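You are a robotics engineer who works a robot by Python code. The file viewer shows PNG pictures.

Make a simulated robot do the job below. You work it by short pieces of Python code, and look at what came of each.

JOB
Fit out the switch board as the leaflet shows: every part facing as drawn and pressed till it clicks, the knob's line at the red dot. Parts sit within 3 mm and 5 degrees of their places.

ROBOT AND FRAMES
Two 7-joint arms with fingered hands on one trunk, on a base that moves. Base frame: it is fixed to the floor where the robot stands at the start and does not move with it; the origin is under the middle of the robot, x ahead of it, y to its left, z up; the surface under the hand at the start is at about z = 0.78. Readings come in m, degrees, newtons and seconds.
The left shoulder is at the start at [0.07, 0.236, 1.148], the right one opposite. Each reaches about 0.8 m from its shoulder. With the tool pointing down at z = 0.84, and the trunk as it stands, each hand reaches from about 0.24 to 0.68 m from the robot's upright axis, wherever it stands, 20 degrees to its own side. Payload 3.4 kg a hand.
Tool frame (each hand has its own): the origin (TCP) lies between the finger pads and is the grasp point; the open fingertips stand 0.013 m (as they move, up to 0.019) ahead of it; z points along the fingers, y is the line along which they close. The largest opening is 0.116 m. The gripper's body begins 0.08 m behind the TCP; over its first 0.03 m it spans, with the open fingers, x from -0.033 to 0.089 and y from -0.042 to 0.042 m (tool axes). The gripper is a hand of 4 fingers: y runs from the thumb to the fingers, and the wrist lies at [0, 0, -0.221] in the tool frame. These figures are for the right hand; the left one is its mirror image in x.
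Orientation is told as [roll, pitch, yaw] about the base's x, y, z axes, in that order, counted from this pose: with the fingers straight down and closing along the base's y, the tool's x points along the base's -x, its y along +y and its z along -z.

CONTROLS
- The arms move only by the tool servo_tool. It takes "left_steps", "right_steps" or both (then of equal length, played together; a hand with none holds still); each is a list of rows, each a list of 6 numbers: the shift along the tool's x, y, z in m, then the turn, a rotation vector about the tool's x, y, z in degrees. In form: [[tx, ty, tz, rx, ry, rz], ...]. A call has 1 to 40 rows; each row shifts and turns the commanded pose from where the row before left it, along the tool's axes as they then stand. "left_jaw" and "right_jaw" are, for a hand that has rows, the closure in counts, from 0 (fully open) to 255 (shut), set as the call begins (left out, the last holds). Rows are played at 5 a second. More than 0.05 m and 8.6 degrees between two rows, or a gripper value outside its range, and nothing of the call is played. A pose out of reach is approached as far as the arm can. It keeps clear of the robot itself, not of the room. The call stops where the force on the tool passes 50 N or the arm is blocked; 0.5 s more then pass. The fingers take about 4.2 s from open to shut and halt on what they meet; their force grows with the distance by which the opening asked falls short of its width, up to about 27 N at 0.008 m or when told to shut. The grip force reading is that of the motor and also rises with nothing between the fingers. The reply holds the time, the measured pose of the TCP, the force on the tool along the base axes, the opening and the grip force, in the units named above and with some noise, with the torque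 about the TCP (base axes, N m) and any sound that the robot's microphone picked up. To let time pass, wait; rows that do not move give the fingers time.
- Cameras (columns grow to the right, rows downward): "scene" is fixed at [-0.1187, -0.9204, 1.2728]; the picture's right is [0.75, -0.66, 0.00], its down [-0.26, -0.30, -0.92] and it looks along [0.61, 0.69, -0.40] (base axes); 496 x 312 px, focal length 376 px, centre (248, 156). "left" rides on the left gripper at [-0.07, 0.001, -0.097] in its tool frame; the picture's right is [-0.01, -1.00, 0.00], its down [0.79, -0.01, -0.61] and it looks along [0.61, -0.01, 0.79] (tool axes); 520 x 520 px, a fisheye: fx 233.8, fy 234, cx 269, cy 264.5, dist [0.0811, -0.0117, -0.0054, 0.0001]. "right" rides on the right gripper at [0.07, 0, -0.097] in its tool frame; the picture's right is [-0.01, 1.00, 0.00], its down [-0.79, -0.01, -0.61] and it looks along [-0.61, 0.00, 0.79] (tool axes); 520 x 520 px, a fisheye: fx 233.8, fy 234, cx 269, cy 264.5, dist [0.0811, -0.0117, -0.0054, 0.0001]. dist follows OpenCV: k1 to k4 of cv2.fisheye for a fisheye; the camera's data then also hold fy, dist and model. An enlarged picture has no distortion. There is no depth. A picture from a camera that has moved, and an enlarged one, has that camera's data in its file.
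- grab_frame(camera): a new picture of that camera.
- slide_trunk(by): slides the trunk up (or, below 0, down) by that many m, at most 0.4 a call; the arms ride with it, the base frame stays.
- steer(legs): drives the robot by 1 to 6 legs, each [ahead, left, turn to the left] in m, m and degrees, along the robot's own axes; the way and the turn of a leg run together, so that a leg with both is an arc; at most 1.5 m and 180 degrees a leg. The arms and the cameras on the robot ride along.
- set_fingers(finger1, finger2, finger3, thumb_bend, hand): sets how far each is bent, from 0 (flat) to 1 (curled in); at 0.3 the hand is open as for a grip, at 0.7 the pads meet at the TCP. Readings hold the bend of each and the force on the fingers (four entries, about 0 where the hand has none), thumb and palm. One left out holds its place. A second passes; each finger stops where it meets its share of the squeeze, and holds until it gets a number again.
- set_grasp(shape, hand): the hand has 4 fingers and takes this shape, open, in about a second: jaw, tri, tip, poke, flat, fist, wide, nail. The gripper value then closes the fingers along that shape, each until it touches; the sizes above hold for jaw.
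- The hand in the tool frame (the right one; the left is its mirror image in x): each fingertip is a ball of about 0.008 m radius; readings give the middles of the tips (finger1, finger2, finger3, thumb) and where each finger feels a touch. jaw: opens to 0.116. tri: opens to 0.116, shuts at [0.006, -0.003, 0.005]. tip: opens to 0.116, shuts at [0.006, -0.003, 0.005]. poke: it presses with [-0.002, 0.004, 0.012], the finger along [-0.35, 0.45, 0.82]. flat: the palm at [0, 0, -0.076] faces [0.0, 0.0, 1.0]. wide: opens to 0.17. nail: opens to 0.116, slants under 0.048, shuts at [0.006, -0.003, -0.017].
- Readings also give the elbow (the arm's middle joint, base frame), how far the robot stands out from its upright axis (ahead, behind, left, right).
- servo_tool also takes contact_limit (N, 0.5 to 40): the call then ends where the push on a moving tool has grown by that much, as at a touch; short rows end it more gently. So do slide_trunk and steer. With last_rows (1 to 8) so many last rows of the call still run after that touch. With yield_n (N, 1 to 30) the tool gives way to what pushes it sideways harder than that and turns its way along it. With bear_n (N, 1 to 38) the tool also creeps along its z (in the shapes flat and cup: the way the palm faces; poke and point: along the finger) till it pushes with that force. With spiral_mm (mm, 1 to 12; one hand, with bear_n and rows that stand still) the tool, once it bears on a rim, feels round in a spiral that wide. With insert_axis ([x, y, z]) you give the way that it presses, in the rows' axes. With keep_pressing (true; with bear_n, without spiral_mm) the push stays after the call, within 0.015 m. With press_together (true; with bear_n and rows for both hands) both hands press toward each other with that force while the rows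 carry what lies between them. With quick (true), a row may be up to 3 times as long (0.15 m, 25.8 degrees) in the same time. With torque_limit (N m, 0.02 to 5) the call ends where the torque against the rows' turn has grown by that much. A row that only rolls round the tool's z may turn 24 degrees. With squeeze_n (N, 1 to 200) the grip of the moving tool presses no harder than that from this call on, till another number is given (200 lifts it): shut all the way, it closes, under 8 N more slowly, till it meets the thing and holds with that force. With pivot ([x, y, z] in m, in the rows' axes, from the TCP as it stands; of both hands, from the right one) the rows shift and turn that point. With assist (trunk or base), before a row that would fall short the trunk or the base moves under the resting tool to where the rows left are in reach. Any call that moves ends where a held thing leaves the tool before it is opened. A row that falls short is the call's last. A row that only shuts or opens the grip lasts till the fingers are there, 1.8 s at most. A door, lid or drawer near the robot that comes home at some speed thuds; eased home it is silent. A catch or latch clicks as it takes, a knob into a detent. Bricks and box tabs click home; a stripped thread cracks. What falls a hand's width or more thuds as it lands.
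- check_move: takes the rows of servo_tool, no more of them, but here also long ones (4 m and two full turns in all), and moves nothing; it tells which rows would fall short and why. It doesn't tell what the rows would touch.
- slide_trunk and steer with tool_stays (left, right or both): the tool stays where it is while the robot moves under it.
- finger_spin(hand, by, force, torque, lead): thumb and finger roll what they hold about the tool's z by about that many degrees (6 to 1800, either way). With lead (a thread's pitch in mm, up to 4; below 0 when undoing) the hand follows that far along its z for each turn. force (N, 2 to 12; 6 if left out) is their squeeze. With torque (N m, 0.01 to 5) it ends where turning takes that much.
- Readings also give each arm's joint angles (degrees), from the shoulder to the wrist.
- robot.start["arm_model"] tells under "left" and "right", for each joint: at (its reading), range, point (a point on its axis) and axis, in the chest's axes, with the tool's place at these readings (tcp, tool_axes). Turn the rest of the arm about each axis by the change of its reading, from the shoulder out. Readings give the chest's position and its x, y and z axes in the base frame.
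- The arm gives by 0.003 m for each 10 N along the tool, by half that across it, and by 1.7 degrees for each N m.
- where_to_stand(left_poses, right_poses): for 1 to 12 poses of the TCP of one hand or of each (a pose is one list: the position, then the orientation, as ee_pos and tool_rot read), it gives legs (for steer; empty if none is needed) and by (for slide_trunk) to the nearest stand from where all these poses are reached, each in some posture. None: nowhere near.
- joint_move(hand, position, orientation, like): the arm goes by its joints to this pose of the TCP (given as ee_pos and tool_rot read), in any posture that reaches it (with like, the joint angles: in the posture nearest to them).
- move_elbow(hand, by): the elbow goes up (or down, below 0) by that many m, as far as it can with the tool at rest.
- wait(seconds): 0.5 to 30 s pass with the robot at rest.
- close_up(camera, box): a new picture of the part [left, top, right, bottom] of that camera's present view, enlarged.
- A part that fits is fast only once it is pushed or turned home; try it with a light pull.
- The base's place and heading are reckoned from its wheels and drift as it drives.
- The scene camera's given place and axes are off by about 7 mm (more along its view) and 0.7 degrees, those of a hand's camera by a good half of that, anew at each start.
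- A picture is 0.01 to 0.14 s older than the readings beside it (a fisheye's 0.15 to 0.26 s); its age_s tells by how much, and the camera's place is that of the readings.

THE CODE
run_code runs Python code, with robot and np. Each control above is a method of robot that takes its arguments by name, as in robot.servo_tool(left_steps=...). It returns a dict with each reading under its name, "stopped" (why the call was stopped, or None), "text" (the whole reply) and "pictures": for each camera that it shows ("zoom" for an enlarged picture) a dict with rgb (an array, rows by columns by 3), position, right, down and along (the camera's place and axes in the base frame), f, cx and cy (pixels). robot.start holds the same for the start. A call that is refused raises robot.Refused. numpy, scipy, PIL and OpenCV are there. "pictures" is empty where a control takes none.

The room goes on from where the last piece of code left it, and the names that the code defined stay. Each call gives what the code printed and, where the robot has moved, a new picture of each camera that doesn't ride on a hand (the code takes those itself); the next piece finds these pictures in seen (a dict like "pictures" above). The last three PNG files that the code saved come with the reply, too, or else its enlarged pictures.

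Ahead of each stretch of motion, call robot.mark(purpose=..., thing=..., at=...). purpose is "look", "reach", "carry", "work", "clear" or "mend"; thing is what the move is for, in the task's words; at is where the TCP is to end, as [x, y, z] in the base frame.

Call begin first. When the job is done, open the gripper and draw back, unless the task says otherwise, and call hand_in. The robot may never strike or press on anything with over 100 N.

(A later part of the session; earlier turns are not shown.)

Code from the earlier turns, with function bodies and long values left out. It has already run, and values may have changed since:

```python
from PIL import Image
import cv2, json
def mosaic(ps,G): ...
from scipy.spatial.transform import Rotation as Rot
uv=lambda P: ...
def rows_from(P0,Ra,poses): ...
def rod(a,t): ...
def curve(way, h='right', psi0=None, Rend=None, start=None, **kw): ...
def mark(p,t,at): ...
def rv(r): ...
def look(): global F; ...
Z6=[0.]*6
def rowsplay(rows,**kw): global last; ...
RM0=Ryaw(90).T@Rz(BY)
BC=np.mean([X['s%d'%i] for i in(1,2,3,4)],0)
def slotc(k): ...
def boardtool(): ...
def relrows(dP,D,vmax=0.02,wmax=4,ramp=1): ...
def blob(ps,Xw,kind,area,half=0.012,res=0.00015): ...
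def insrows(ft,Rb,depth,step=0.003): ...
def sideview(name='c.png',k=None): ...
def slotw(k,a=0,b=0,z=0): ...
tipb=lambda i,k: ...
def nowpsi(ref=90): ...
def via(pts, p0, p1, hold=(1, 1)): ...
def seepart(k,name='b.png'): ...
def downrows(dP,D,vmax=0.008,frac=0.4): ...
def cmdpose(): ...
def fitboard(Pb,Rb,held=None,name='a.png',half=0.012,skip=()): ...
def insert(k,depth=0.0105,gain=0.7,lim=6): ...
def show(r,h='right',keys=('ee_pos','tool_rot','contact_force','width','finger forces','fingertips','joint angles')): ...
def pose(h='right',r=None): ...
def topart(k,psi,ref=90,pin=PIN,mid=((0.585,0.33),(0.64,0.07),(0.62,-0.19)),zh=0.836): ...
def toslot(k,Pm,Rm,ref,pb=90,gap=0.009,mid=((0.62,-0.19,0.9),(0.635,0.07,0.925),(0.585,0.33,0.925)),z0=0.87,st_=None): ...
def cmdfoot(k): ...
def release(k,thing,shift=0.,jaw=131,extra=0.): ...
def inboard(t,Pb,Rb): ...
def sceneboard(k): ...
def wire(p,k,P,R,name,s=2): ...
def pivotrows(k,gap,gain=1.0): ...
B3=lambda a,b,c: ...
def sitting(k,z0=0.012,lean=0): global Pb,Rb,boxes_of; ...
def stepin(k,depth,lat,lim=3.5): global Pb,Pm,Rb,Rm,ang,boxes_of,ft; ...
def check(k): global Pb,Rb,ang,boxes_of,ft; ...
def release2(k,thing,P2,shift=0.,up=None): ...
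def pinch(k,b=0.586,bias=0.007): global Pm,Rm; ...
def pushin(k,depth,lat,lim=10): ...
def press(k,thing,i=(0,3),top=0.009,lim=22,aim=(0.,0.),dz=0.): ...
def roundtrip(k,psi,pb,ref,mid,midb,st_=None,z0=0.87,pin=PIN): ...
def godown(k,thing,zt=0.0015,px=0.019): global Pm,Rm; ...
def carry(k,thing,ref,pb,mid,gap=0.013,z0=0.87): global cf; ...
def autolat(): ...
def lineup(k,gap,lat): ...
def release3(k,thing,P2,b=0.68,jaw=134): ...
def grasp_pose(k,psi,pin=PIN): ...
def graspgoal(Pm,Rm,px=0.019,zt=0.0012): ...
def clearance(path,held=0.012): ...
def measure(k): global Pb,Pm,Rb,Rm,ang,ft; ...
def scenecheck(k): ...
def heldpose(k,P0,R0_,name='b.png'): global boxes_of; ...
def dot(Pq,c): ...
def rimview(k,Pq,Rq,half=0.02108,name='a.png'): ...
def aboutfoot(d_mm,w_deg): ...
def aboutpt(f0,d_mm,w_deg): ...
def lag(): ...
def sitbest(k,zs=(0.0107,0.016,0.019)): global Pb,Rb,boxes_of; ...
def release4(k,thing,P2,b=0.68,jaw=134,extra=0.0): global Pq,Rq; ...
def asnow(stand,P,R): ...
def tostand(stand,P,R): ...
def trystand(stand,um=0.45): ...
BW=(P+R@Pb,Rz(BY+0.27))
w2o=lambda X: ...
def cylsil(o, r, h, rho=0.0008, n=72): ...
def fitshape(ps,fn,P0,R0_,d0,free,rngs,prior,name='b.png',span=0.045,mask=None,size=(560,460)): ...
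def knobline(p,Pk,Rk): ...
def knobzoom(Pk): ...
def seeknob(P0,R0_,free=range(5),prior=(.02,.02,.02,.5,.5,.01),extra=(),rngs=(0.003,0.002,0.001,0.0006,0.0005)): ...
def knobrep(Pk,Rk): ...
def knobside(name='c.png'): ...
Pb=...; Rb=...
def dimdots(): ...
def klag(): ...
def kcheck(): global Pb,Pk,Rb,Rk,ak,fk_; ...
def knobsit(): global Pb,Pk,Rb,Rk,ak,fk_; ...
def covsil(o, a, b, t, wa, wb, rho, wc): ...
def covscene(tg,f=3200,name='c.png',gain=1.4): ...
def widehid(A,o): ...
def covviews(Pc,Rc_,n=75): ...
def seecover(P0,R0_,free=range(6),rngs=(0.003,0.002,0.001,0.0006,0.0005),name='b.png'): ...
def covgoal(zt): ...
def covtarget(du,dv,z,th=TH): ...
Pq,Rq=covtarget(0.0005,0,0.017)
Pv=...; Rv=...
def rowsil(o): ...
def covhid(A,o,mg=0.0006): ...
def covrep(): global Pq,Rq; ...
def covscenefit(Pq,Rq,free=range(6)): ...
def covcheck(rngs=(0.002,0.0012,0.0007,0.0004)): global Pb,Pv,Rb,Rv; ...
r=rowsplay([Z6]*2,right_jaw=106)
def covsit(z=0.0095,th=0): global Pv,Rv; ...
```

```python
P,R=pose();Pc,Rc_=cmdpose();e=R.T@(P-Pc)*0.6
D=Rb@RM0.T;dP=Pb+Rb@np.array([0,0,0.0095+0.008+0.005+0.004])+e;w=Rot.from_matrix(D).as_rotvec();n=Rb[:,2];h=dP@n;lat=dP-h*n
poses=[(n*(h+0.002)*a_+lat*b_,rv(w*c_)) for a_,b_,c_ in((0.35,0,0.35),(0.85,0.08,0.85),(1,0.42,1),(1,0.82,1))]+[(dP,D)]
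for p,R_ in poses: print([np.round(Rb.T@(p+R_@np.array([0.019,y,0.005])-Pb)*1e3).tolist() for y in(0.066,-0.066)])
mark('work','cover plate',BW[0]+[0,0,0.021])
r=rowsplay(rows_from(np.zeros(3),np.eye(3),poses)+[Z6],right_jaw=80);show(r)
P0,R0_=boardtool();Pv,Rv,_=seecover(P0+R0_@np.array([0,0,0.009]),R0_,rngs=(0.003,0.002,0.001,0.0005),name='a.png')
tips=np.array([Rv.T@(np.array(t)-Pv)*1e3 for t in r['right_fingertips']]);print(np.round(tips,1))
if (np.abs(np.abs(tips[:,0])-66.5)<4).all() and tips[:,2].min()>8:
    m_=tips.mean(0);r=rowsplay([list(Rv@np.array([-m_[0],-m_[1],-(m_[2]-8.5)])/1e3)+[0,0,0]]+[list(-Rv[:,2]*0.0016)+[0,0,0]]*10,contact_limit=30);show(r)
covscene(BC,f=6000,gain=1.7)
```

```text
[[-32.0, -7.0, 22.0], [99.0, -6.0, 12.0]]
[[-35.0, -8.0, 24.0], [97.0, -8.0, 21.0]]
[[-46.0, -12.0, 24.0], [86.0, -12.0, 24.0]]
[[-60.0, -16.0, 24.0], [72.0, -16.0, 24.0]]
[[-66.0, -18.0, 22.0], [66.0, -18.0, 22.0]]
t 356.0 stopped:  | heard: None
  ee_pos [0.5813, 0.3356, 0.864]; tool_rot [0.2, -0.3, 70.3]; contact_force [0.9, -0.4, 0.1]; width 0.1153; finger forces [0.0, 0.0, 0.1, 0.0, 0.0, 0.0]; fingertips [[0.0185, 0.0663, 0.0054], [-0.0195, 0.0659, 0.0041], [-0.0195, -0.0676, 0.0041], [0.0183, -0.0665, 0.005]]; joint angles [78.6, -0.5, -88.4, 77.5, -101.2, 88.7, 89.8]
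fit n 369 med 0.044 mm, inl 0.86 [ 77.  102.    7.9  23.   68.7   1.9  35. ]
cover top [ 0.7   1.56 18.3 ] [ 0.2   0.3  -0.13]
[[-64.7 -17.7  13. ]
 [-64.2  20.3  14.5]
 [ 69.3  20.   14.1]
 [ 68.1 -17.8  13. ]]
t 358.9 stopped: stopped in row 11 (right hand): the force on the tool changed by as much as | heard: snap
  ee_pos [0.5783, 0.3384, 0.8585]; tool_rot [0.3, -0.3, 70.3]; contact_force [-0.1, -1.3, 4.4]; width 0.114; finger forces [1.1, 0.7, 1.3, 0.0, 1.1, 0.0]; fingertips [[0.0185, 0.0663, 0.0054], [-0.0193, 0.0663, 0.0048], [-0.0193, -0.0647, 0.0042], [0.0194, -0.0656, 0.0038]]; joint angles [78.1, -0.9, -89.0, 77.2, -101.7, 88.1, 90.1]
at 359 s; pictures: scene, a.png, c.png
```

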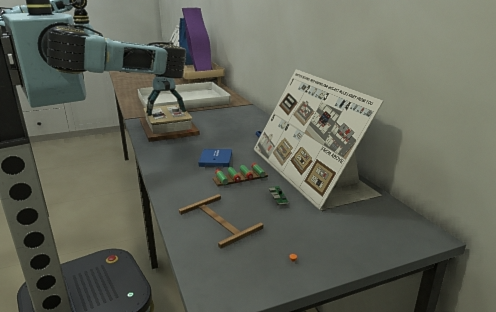

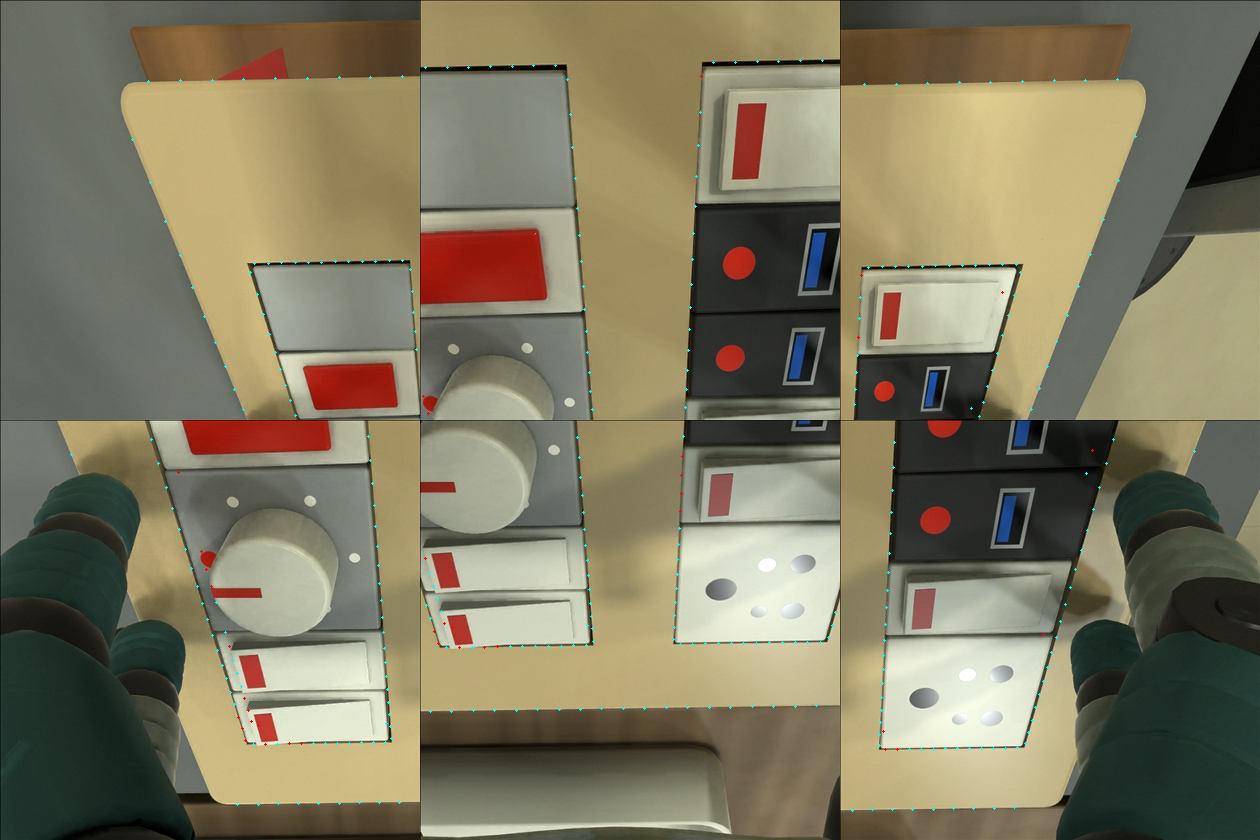

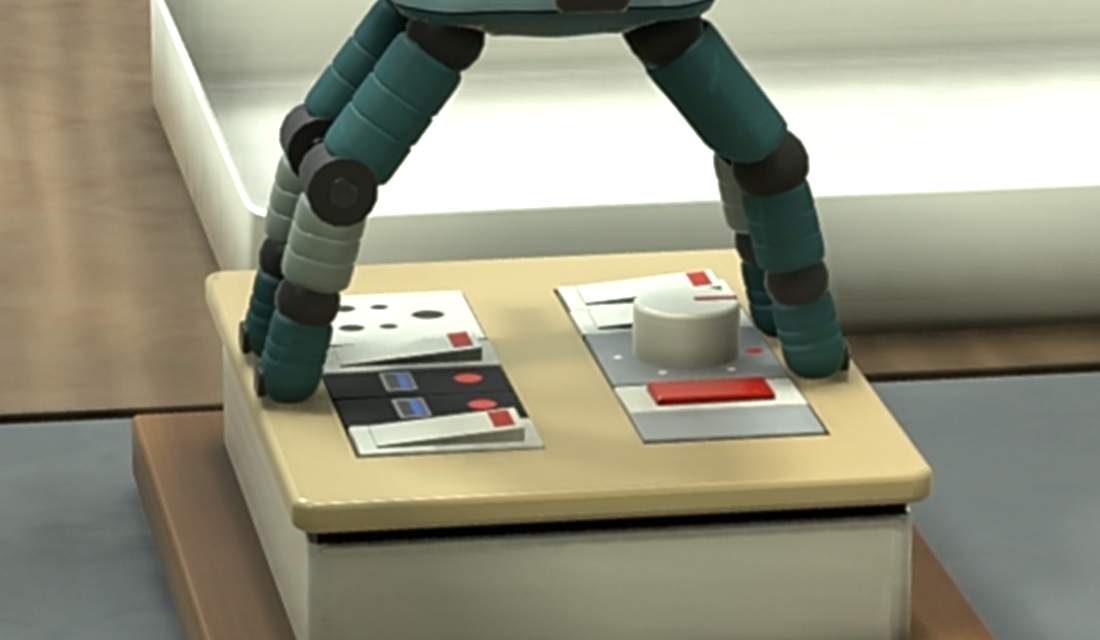

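```python
st_=cmdpose();c=uv(st_[0]);path=curve([(c[0],c[1],0.915,90),(c[0]-0.03,c[1]+0.02,0.975,90)],psi0=90,ramp=2,start=st_,vmax=0.035);rows=rows_from(*st_,path)
t=robot.check_move(right_steps=rows)['text'].split('\n')[0];print(len(rows),t)
if t.startswith('every'):
    mark('clear','cover plate',path[-1][0]);r=rowsplay(rows+[Z6]*2);show(r)
    f,a,d,w=covsit(0.008)
    Pk,Rk=seeknob(Pb+Rb@(slotc('dim')+[0,0,0.023]),Rb,free=[0,1,2],rngs=(0.002,0.001,0.0006));knobrep(Pk,Rk)
    vs=[inboard(v_,Pb,Rb) for v_ in covviews(Pv,Rv,55)];us=np.linspace(0.095,-0.095,760);vv=np.linspace(0.13,-0.13,1040)
    Image.fromarray((mosaic(vs,us[:,None,None]*[1,0,0]+vv[None,:,None]*[0,1,0]+[0,0,0.009])*1.3).clip(0,255).astype(np.uint8)).save('a.png');covscene(BC,f=6000,gain=1.6)
```

```text
6 every row is in reach
t 360.9 stopped:  | heard: None
  ee_pos [0.5567, 0.3662, 0.9758]; tool_rot [-0.1, 0.1, 70.2]; contact_force [-0.4, 0.5, -0.5]; width 0.1142; finger forces [0.0, 0.0, 0.0, 0.2, 0.1, 0.0]; fingertips [[0.0184, 0.0663, 0.0052], [-0.0186, 0.0668, 0.0034], [-0.0193, -0.0659, 0.0035], [0.0194, -0.0656, 0.0038]]; joint angles [88.8, -5.8, -80.1, 78.4, -93.3, 99.5, 95.7]
fit n 602 med 0.101 mm, inl 0.54 [ 77.  102.    7.9  23.   68.7   1.9  35. ]
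cover top [ 19.46 -32.52 130.17] [ 0.11 -0.31 -0.26]
fit n 592 med 0.081 mm, inl 0.59 [ 77.  102.    7.9  23.   68.7   1.9  35. ]
cover top [ 19.43 -32.52 130.11] [ 0.08 -0.3  -0.26]
fit n 425 med 0.045 mm, inl 0.78 []
board shift [ 0.25  1.07 -0.17] [ 0.63 -0.    0.26]
far wall foot (du,v,z) [-0.07 -0.24  0.05] rot [-0.55 -0.04 -0.24] inner tips [array([-98.8,   3.8, 132.8]), array([-99. ,  40.8, 134.1])]
cmd-meas [ 0.27 -0.84 -1.02] [ 0.22 -0.03 -0.02] force [-0.1  0.3  0.1] [0.05 0.01 0.01]
fit n 282 med 0.135 mm, inl 0.54 [ 77.  102.    7.9  23.   68.7   1.9  35. ]
scene: far wall foot [-0.03  0.04  0.48] [ 0.03 -0.22 -0.05]
cover top centre [-0.07  0.08  7.9 ]
fit n 90 med 0.016 mm, inl 0.96 [13.5  14.    0.84]
line: along -1.30, by centroid 1.03, area 24.6
knob top [ 19.49 -67.46 114.64] [ 0.03 -0.85  0.81] bottom [ 19.28 -67.47 128.64]
knob bottom from dimmer face (u,v,z) [-0.12 -0.05  0.36] lean/turn [ 0.   0.  -1.3]
at 361 s; pictures: scene, b.png, a.png, c.png
```

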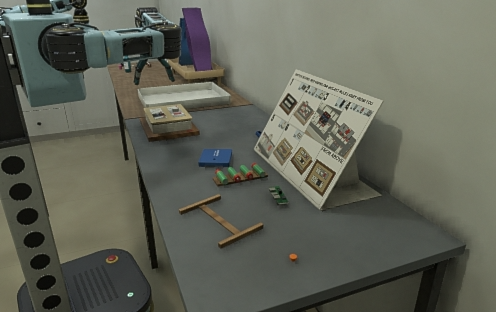

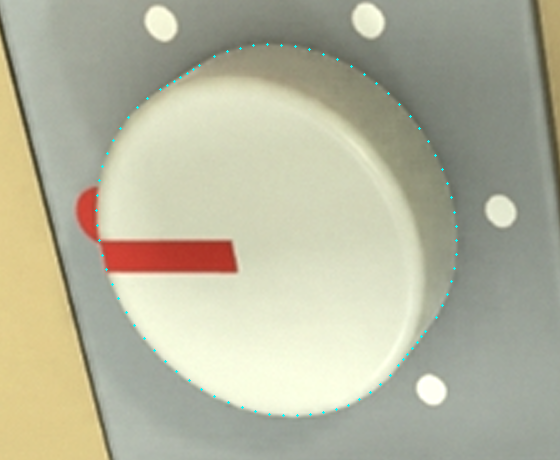

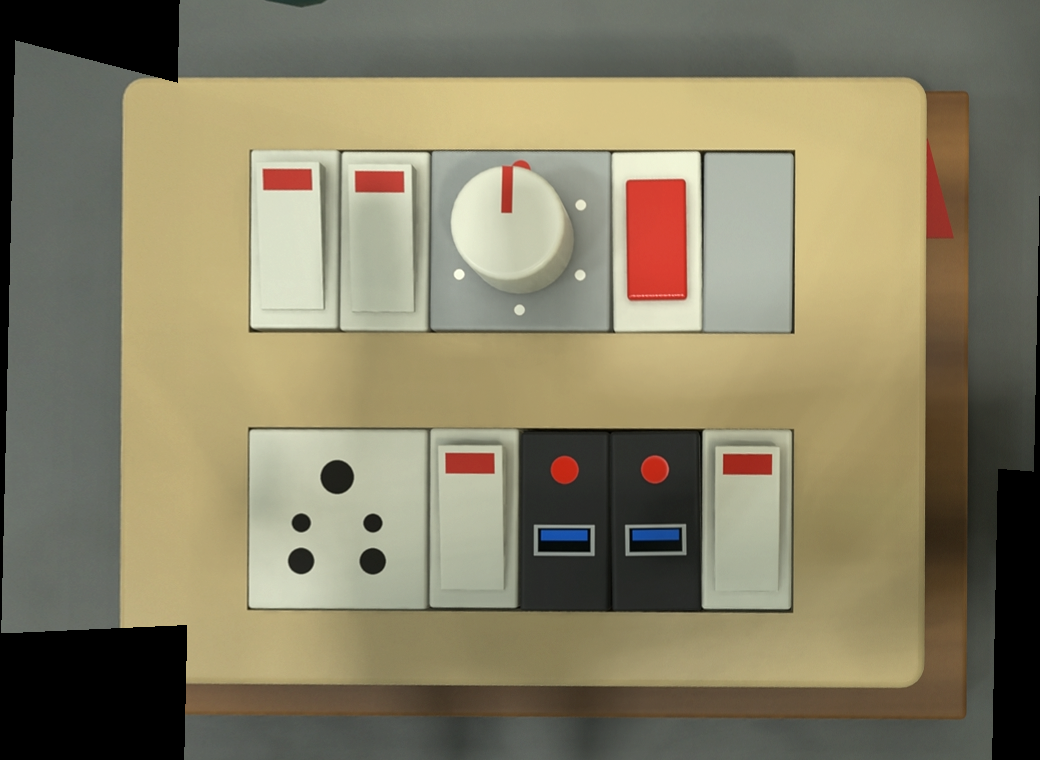

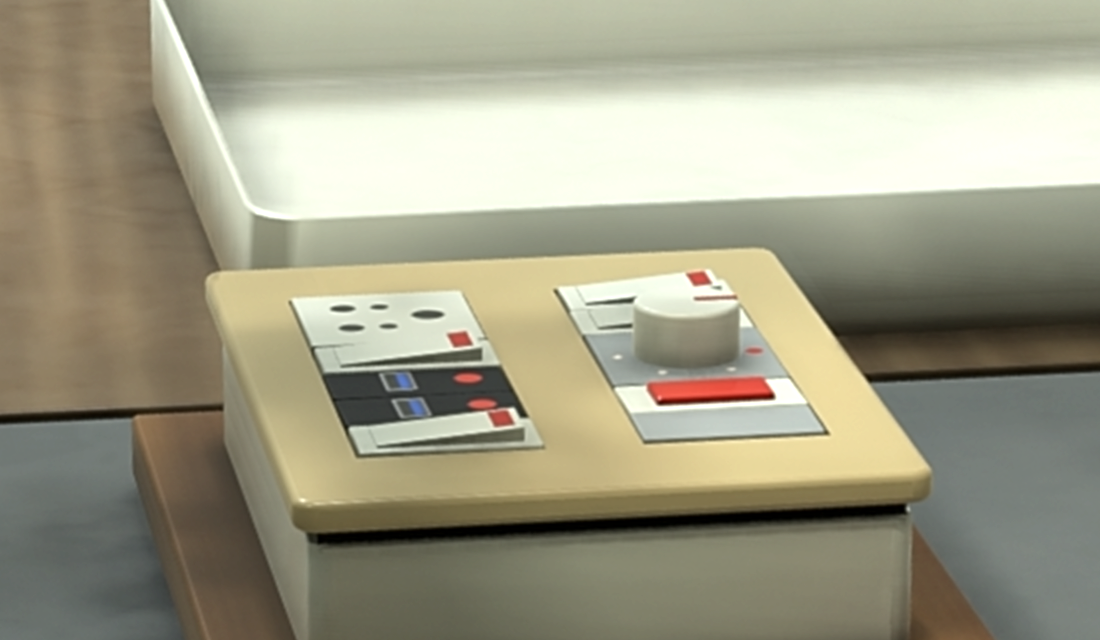

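```python
a0=robot.start['pictures']['scene']['rgb'];a1=robot.grab_frame(camera='scene')['pictures']['scene']['rgb']
Image.fromarray(cv2.resize(np.vstack([a0,a1]),None,fx=2,fy=2,interpolation=cv2.INTER_CUBIC)).save('a.png')
```

```text
at 361 s; pictures: a.png
```

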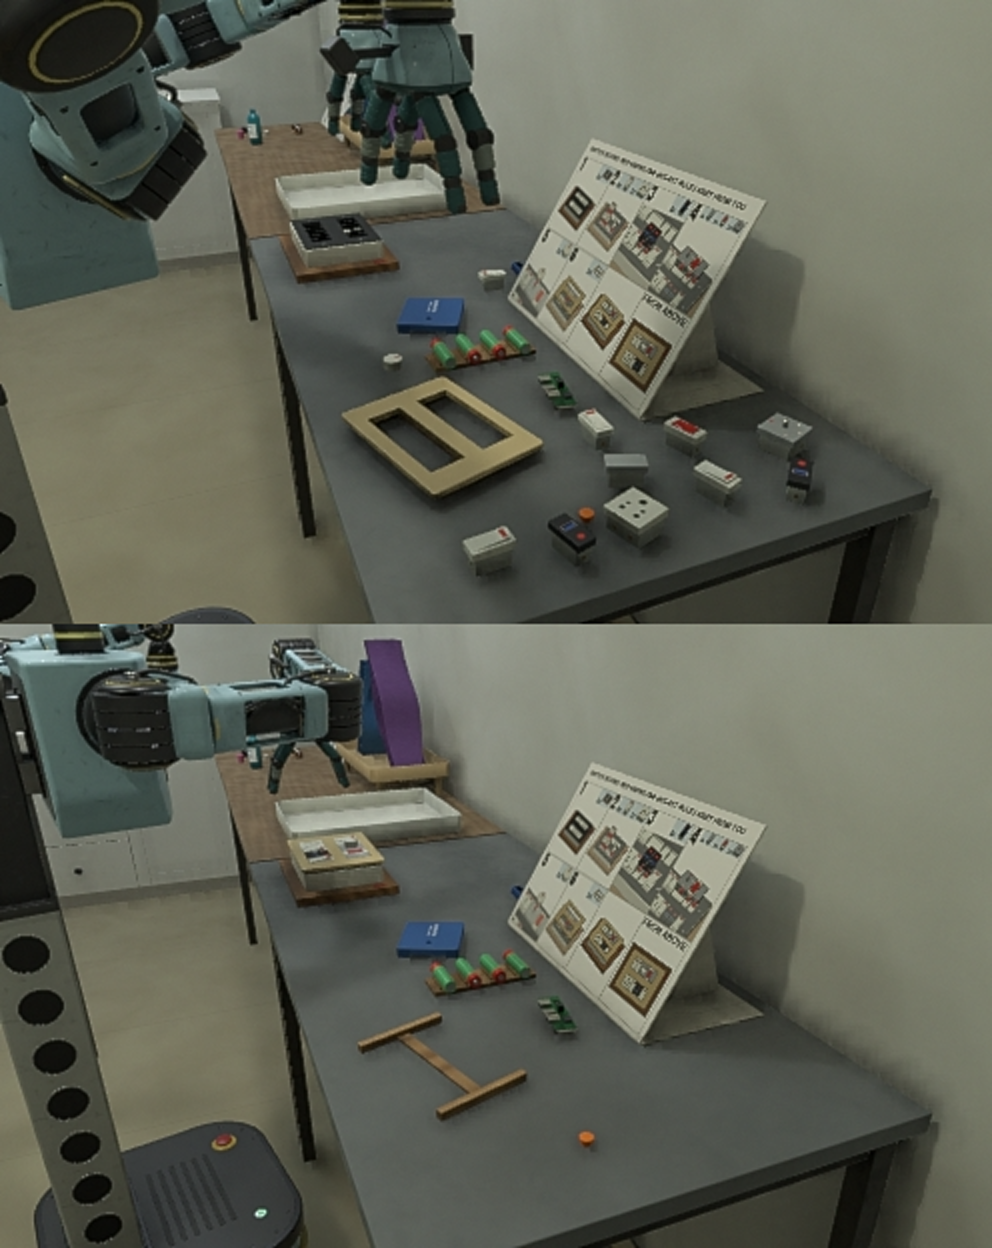

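Request:
hand_in()

```text
Handed in.
```

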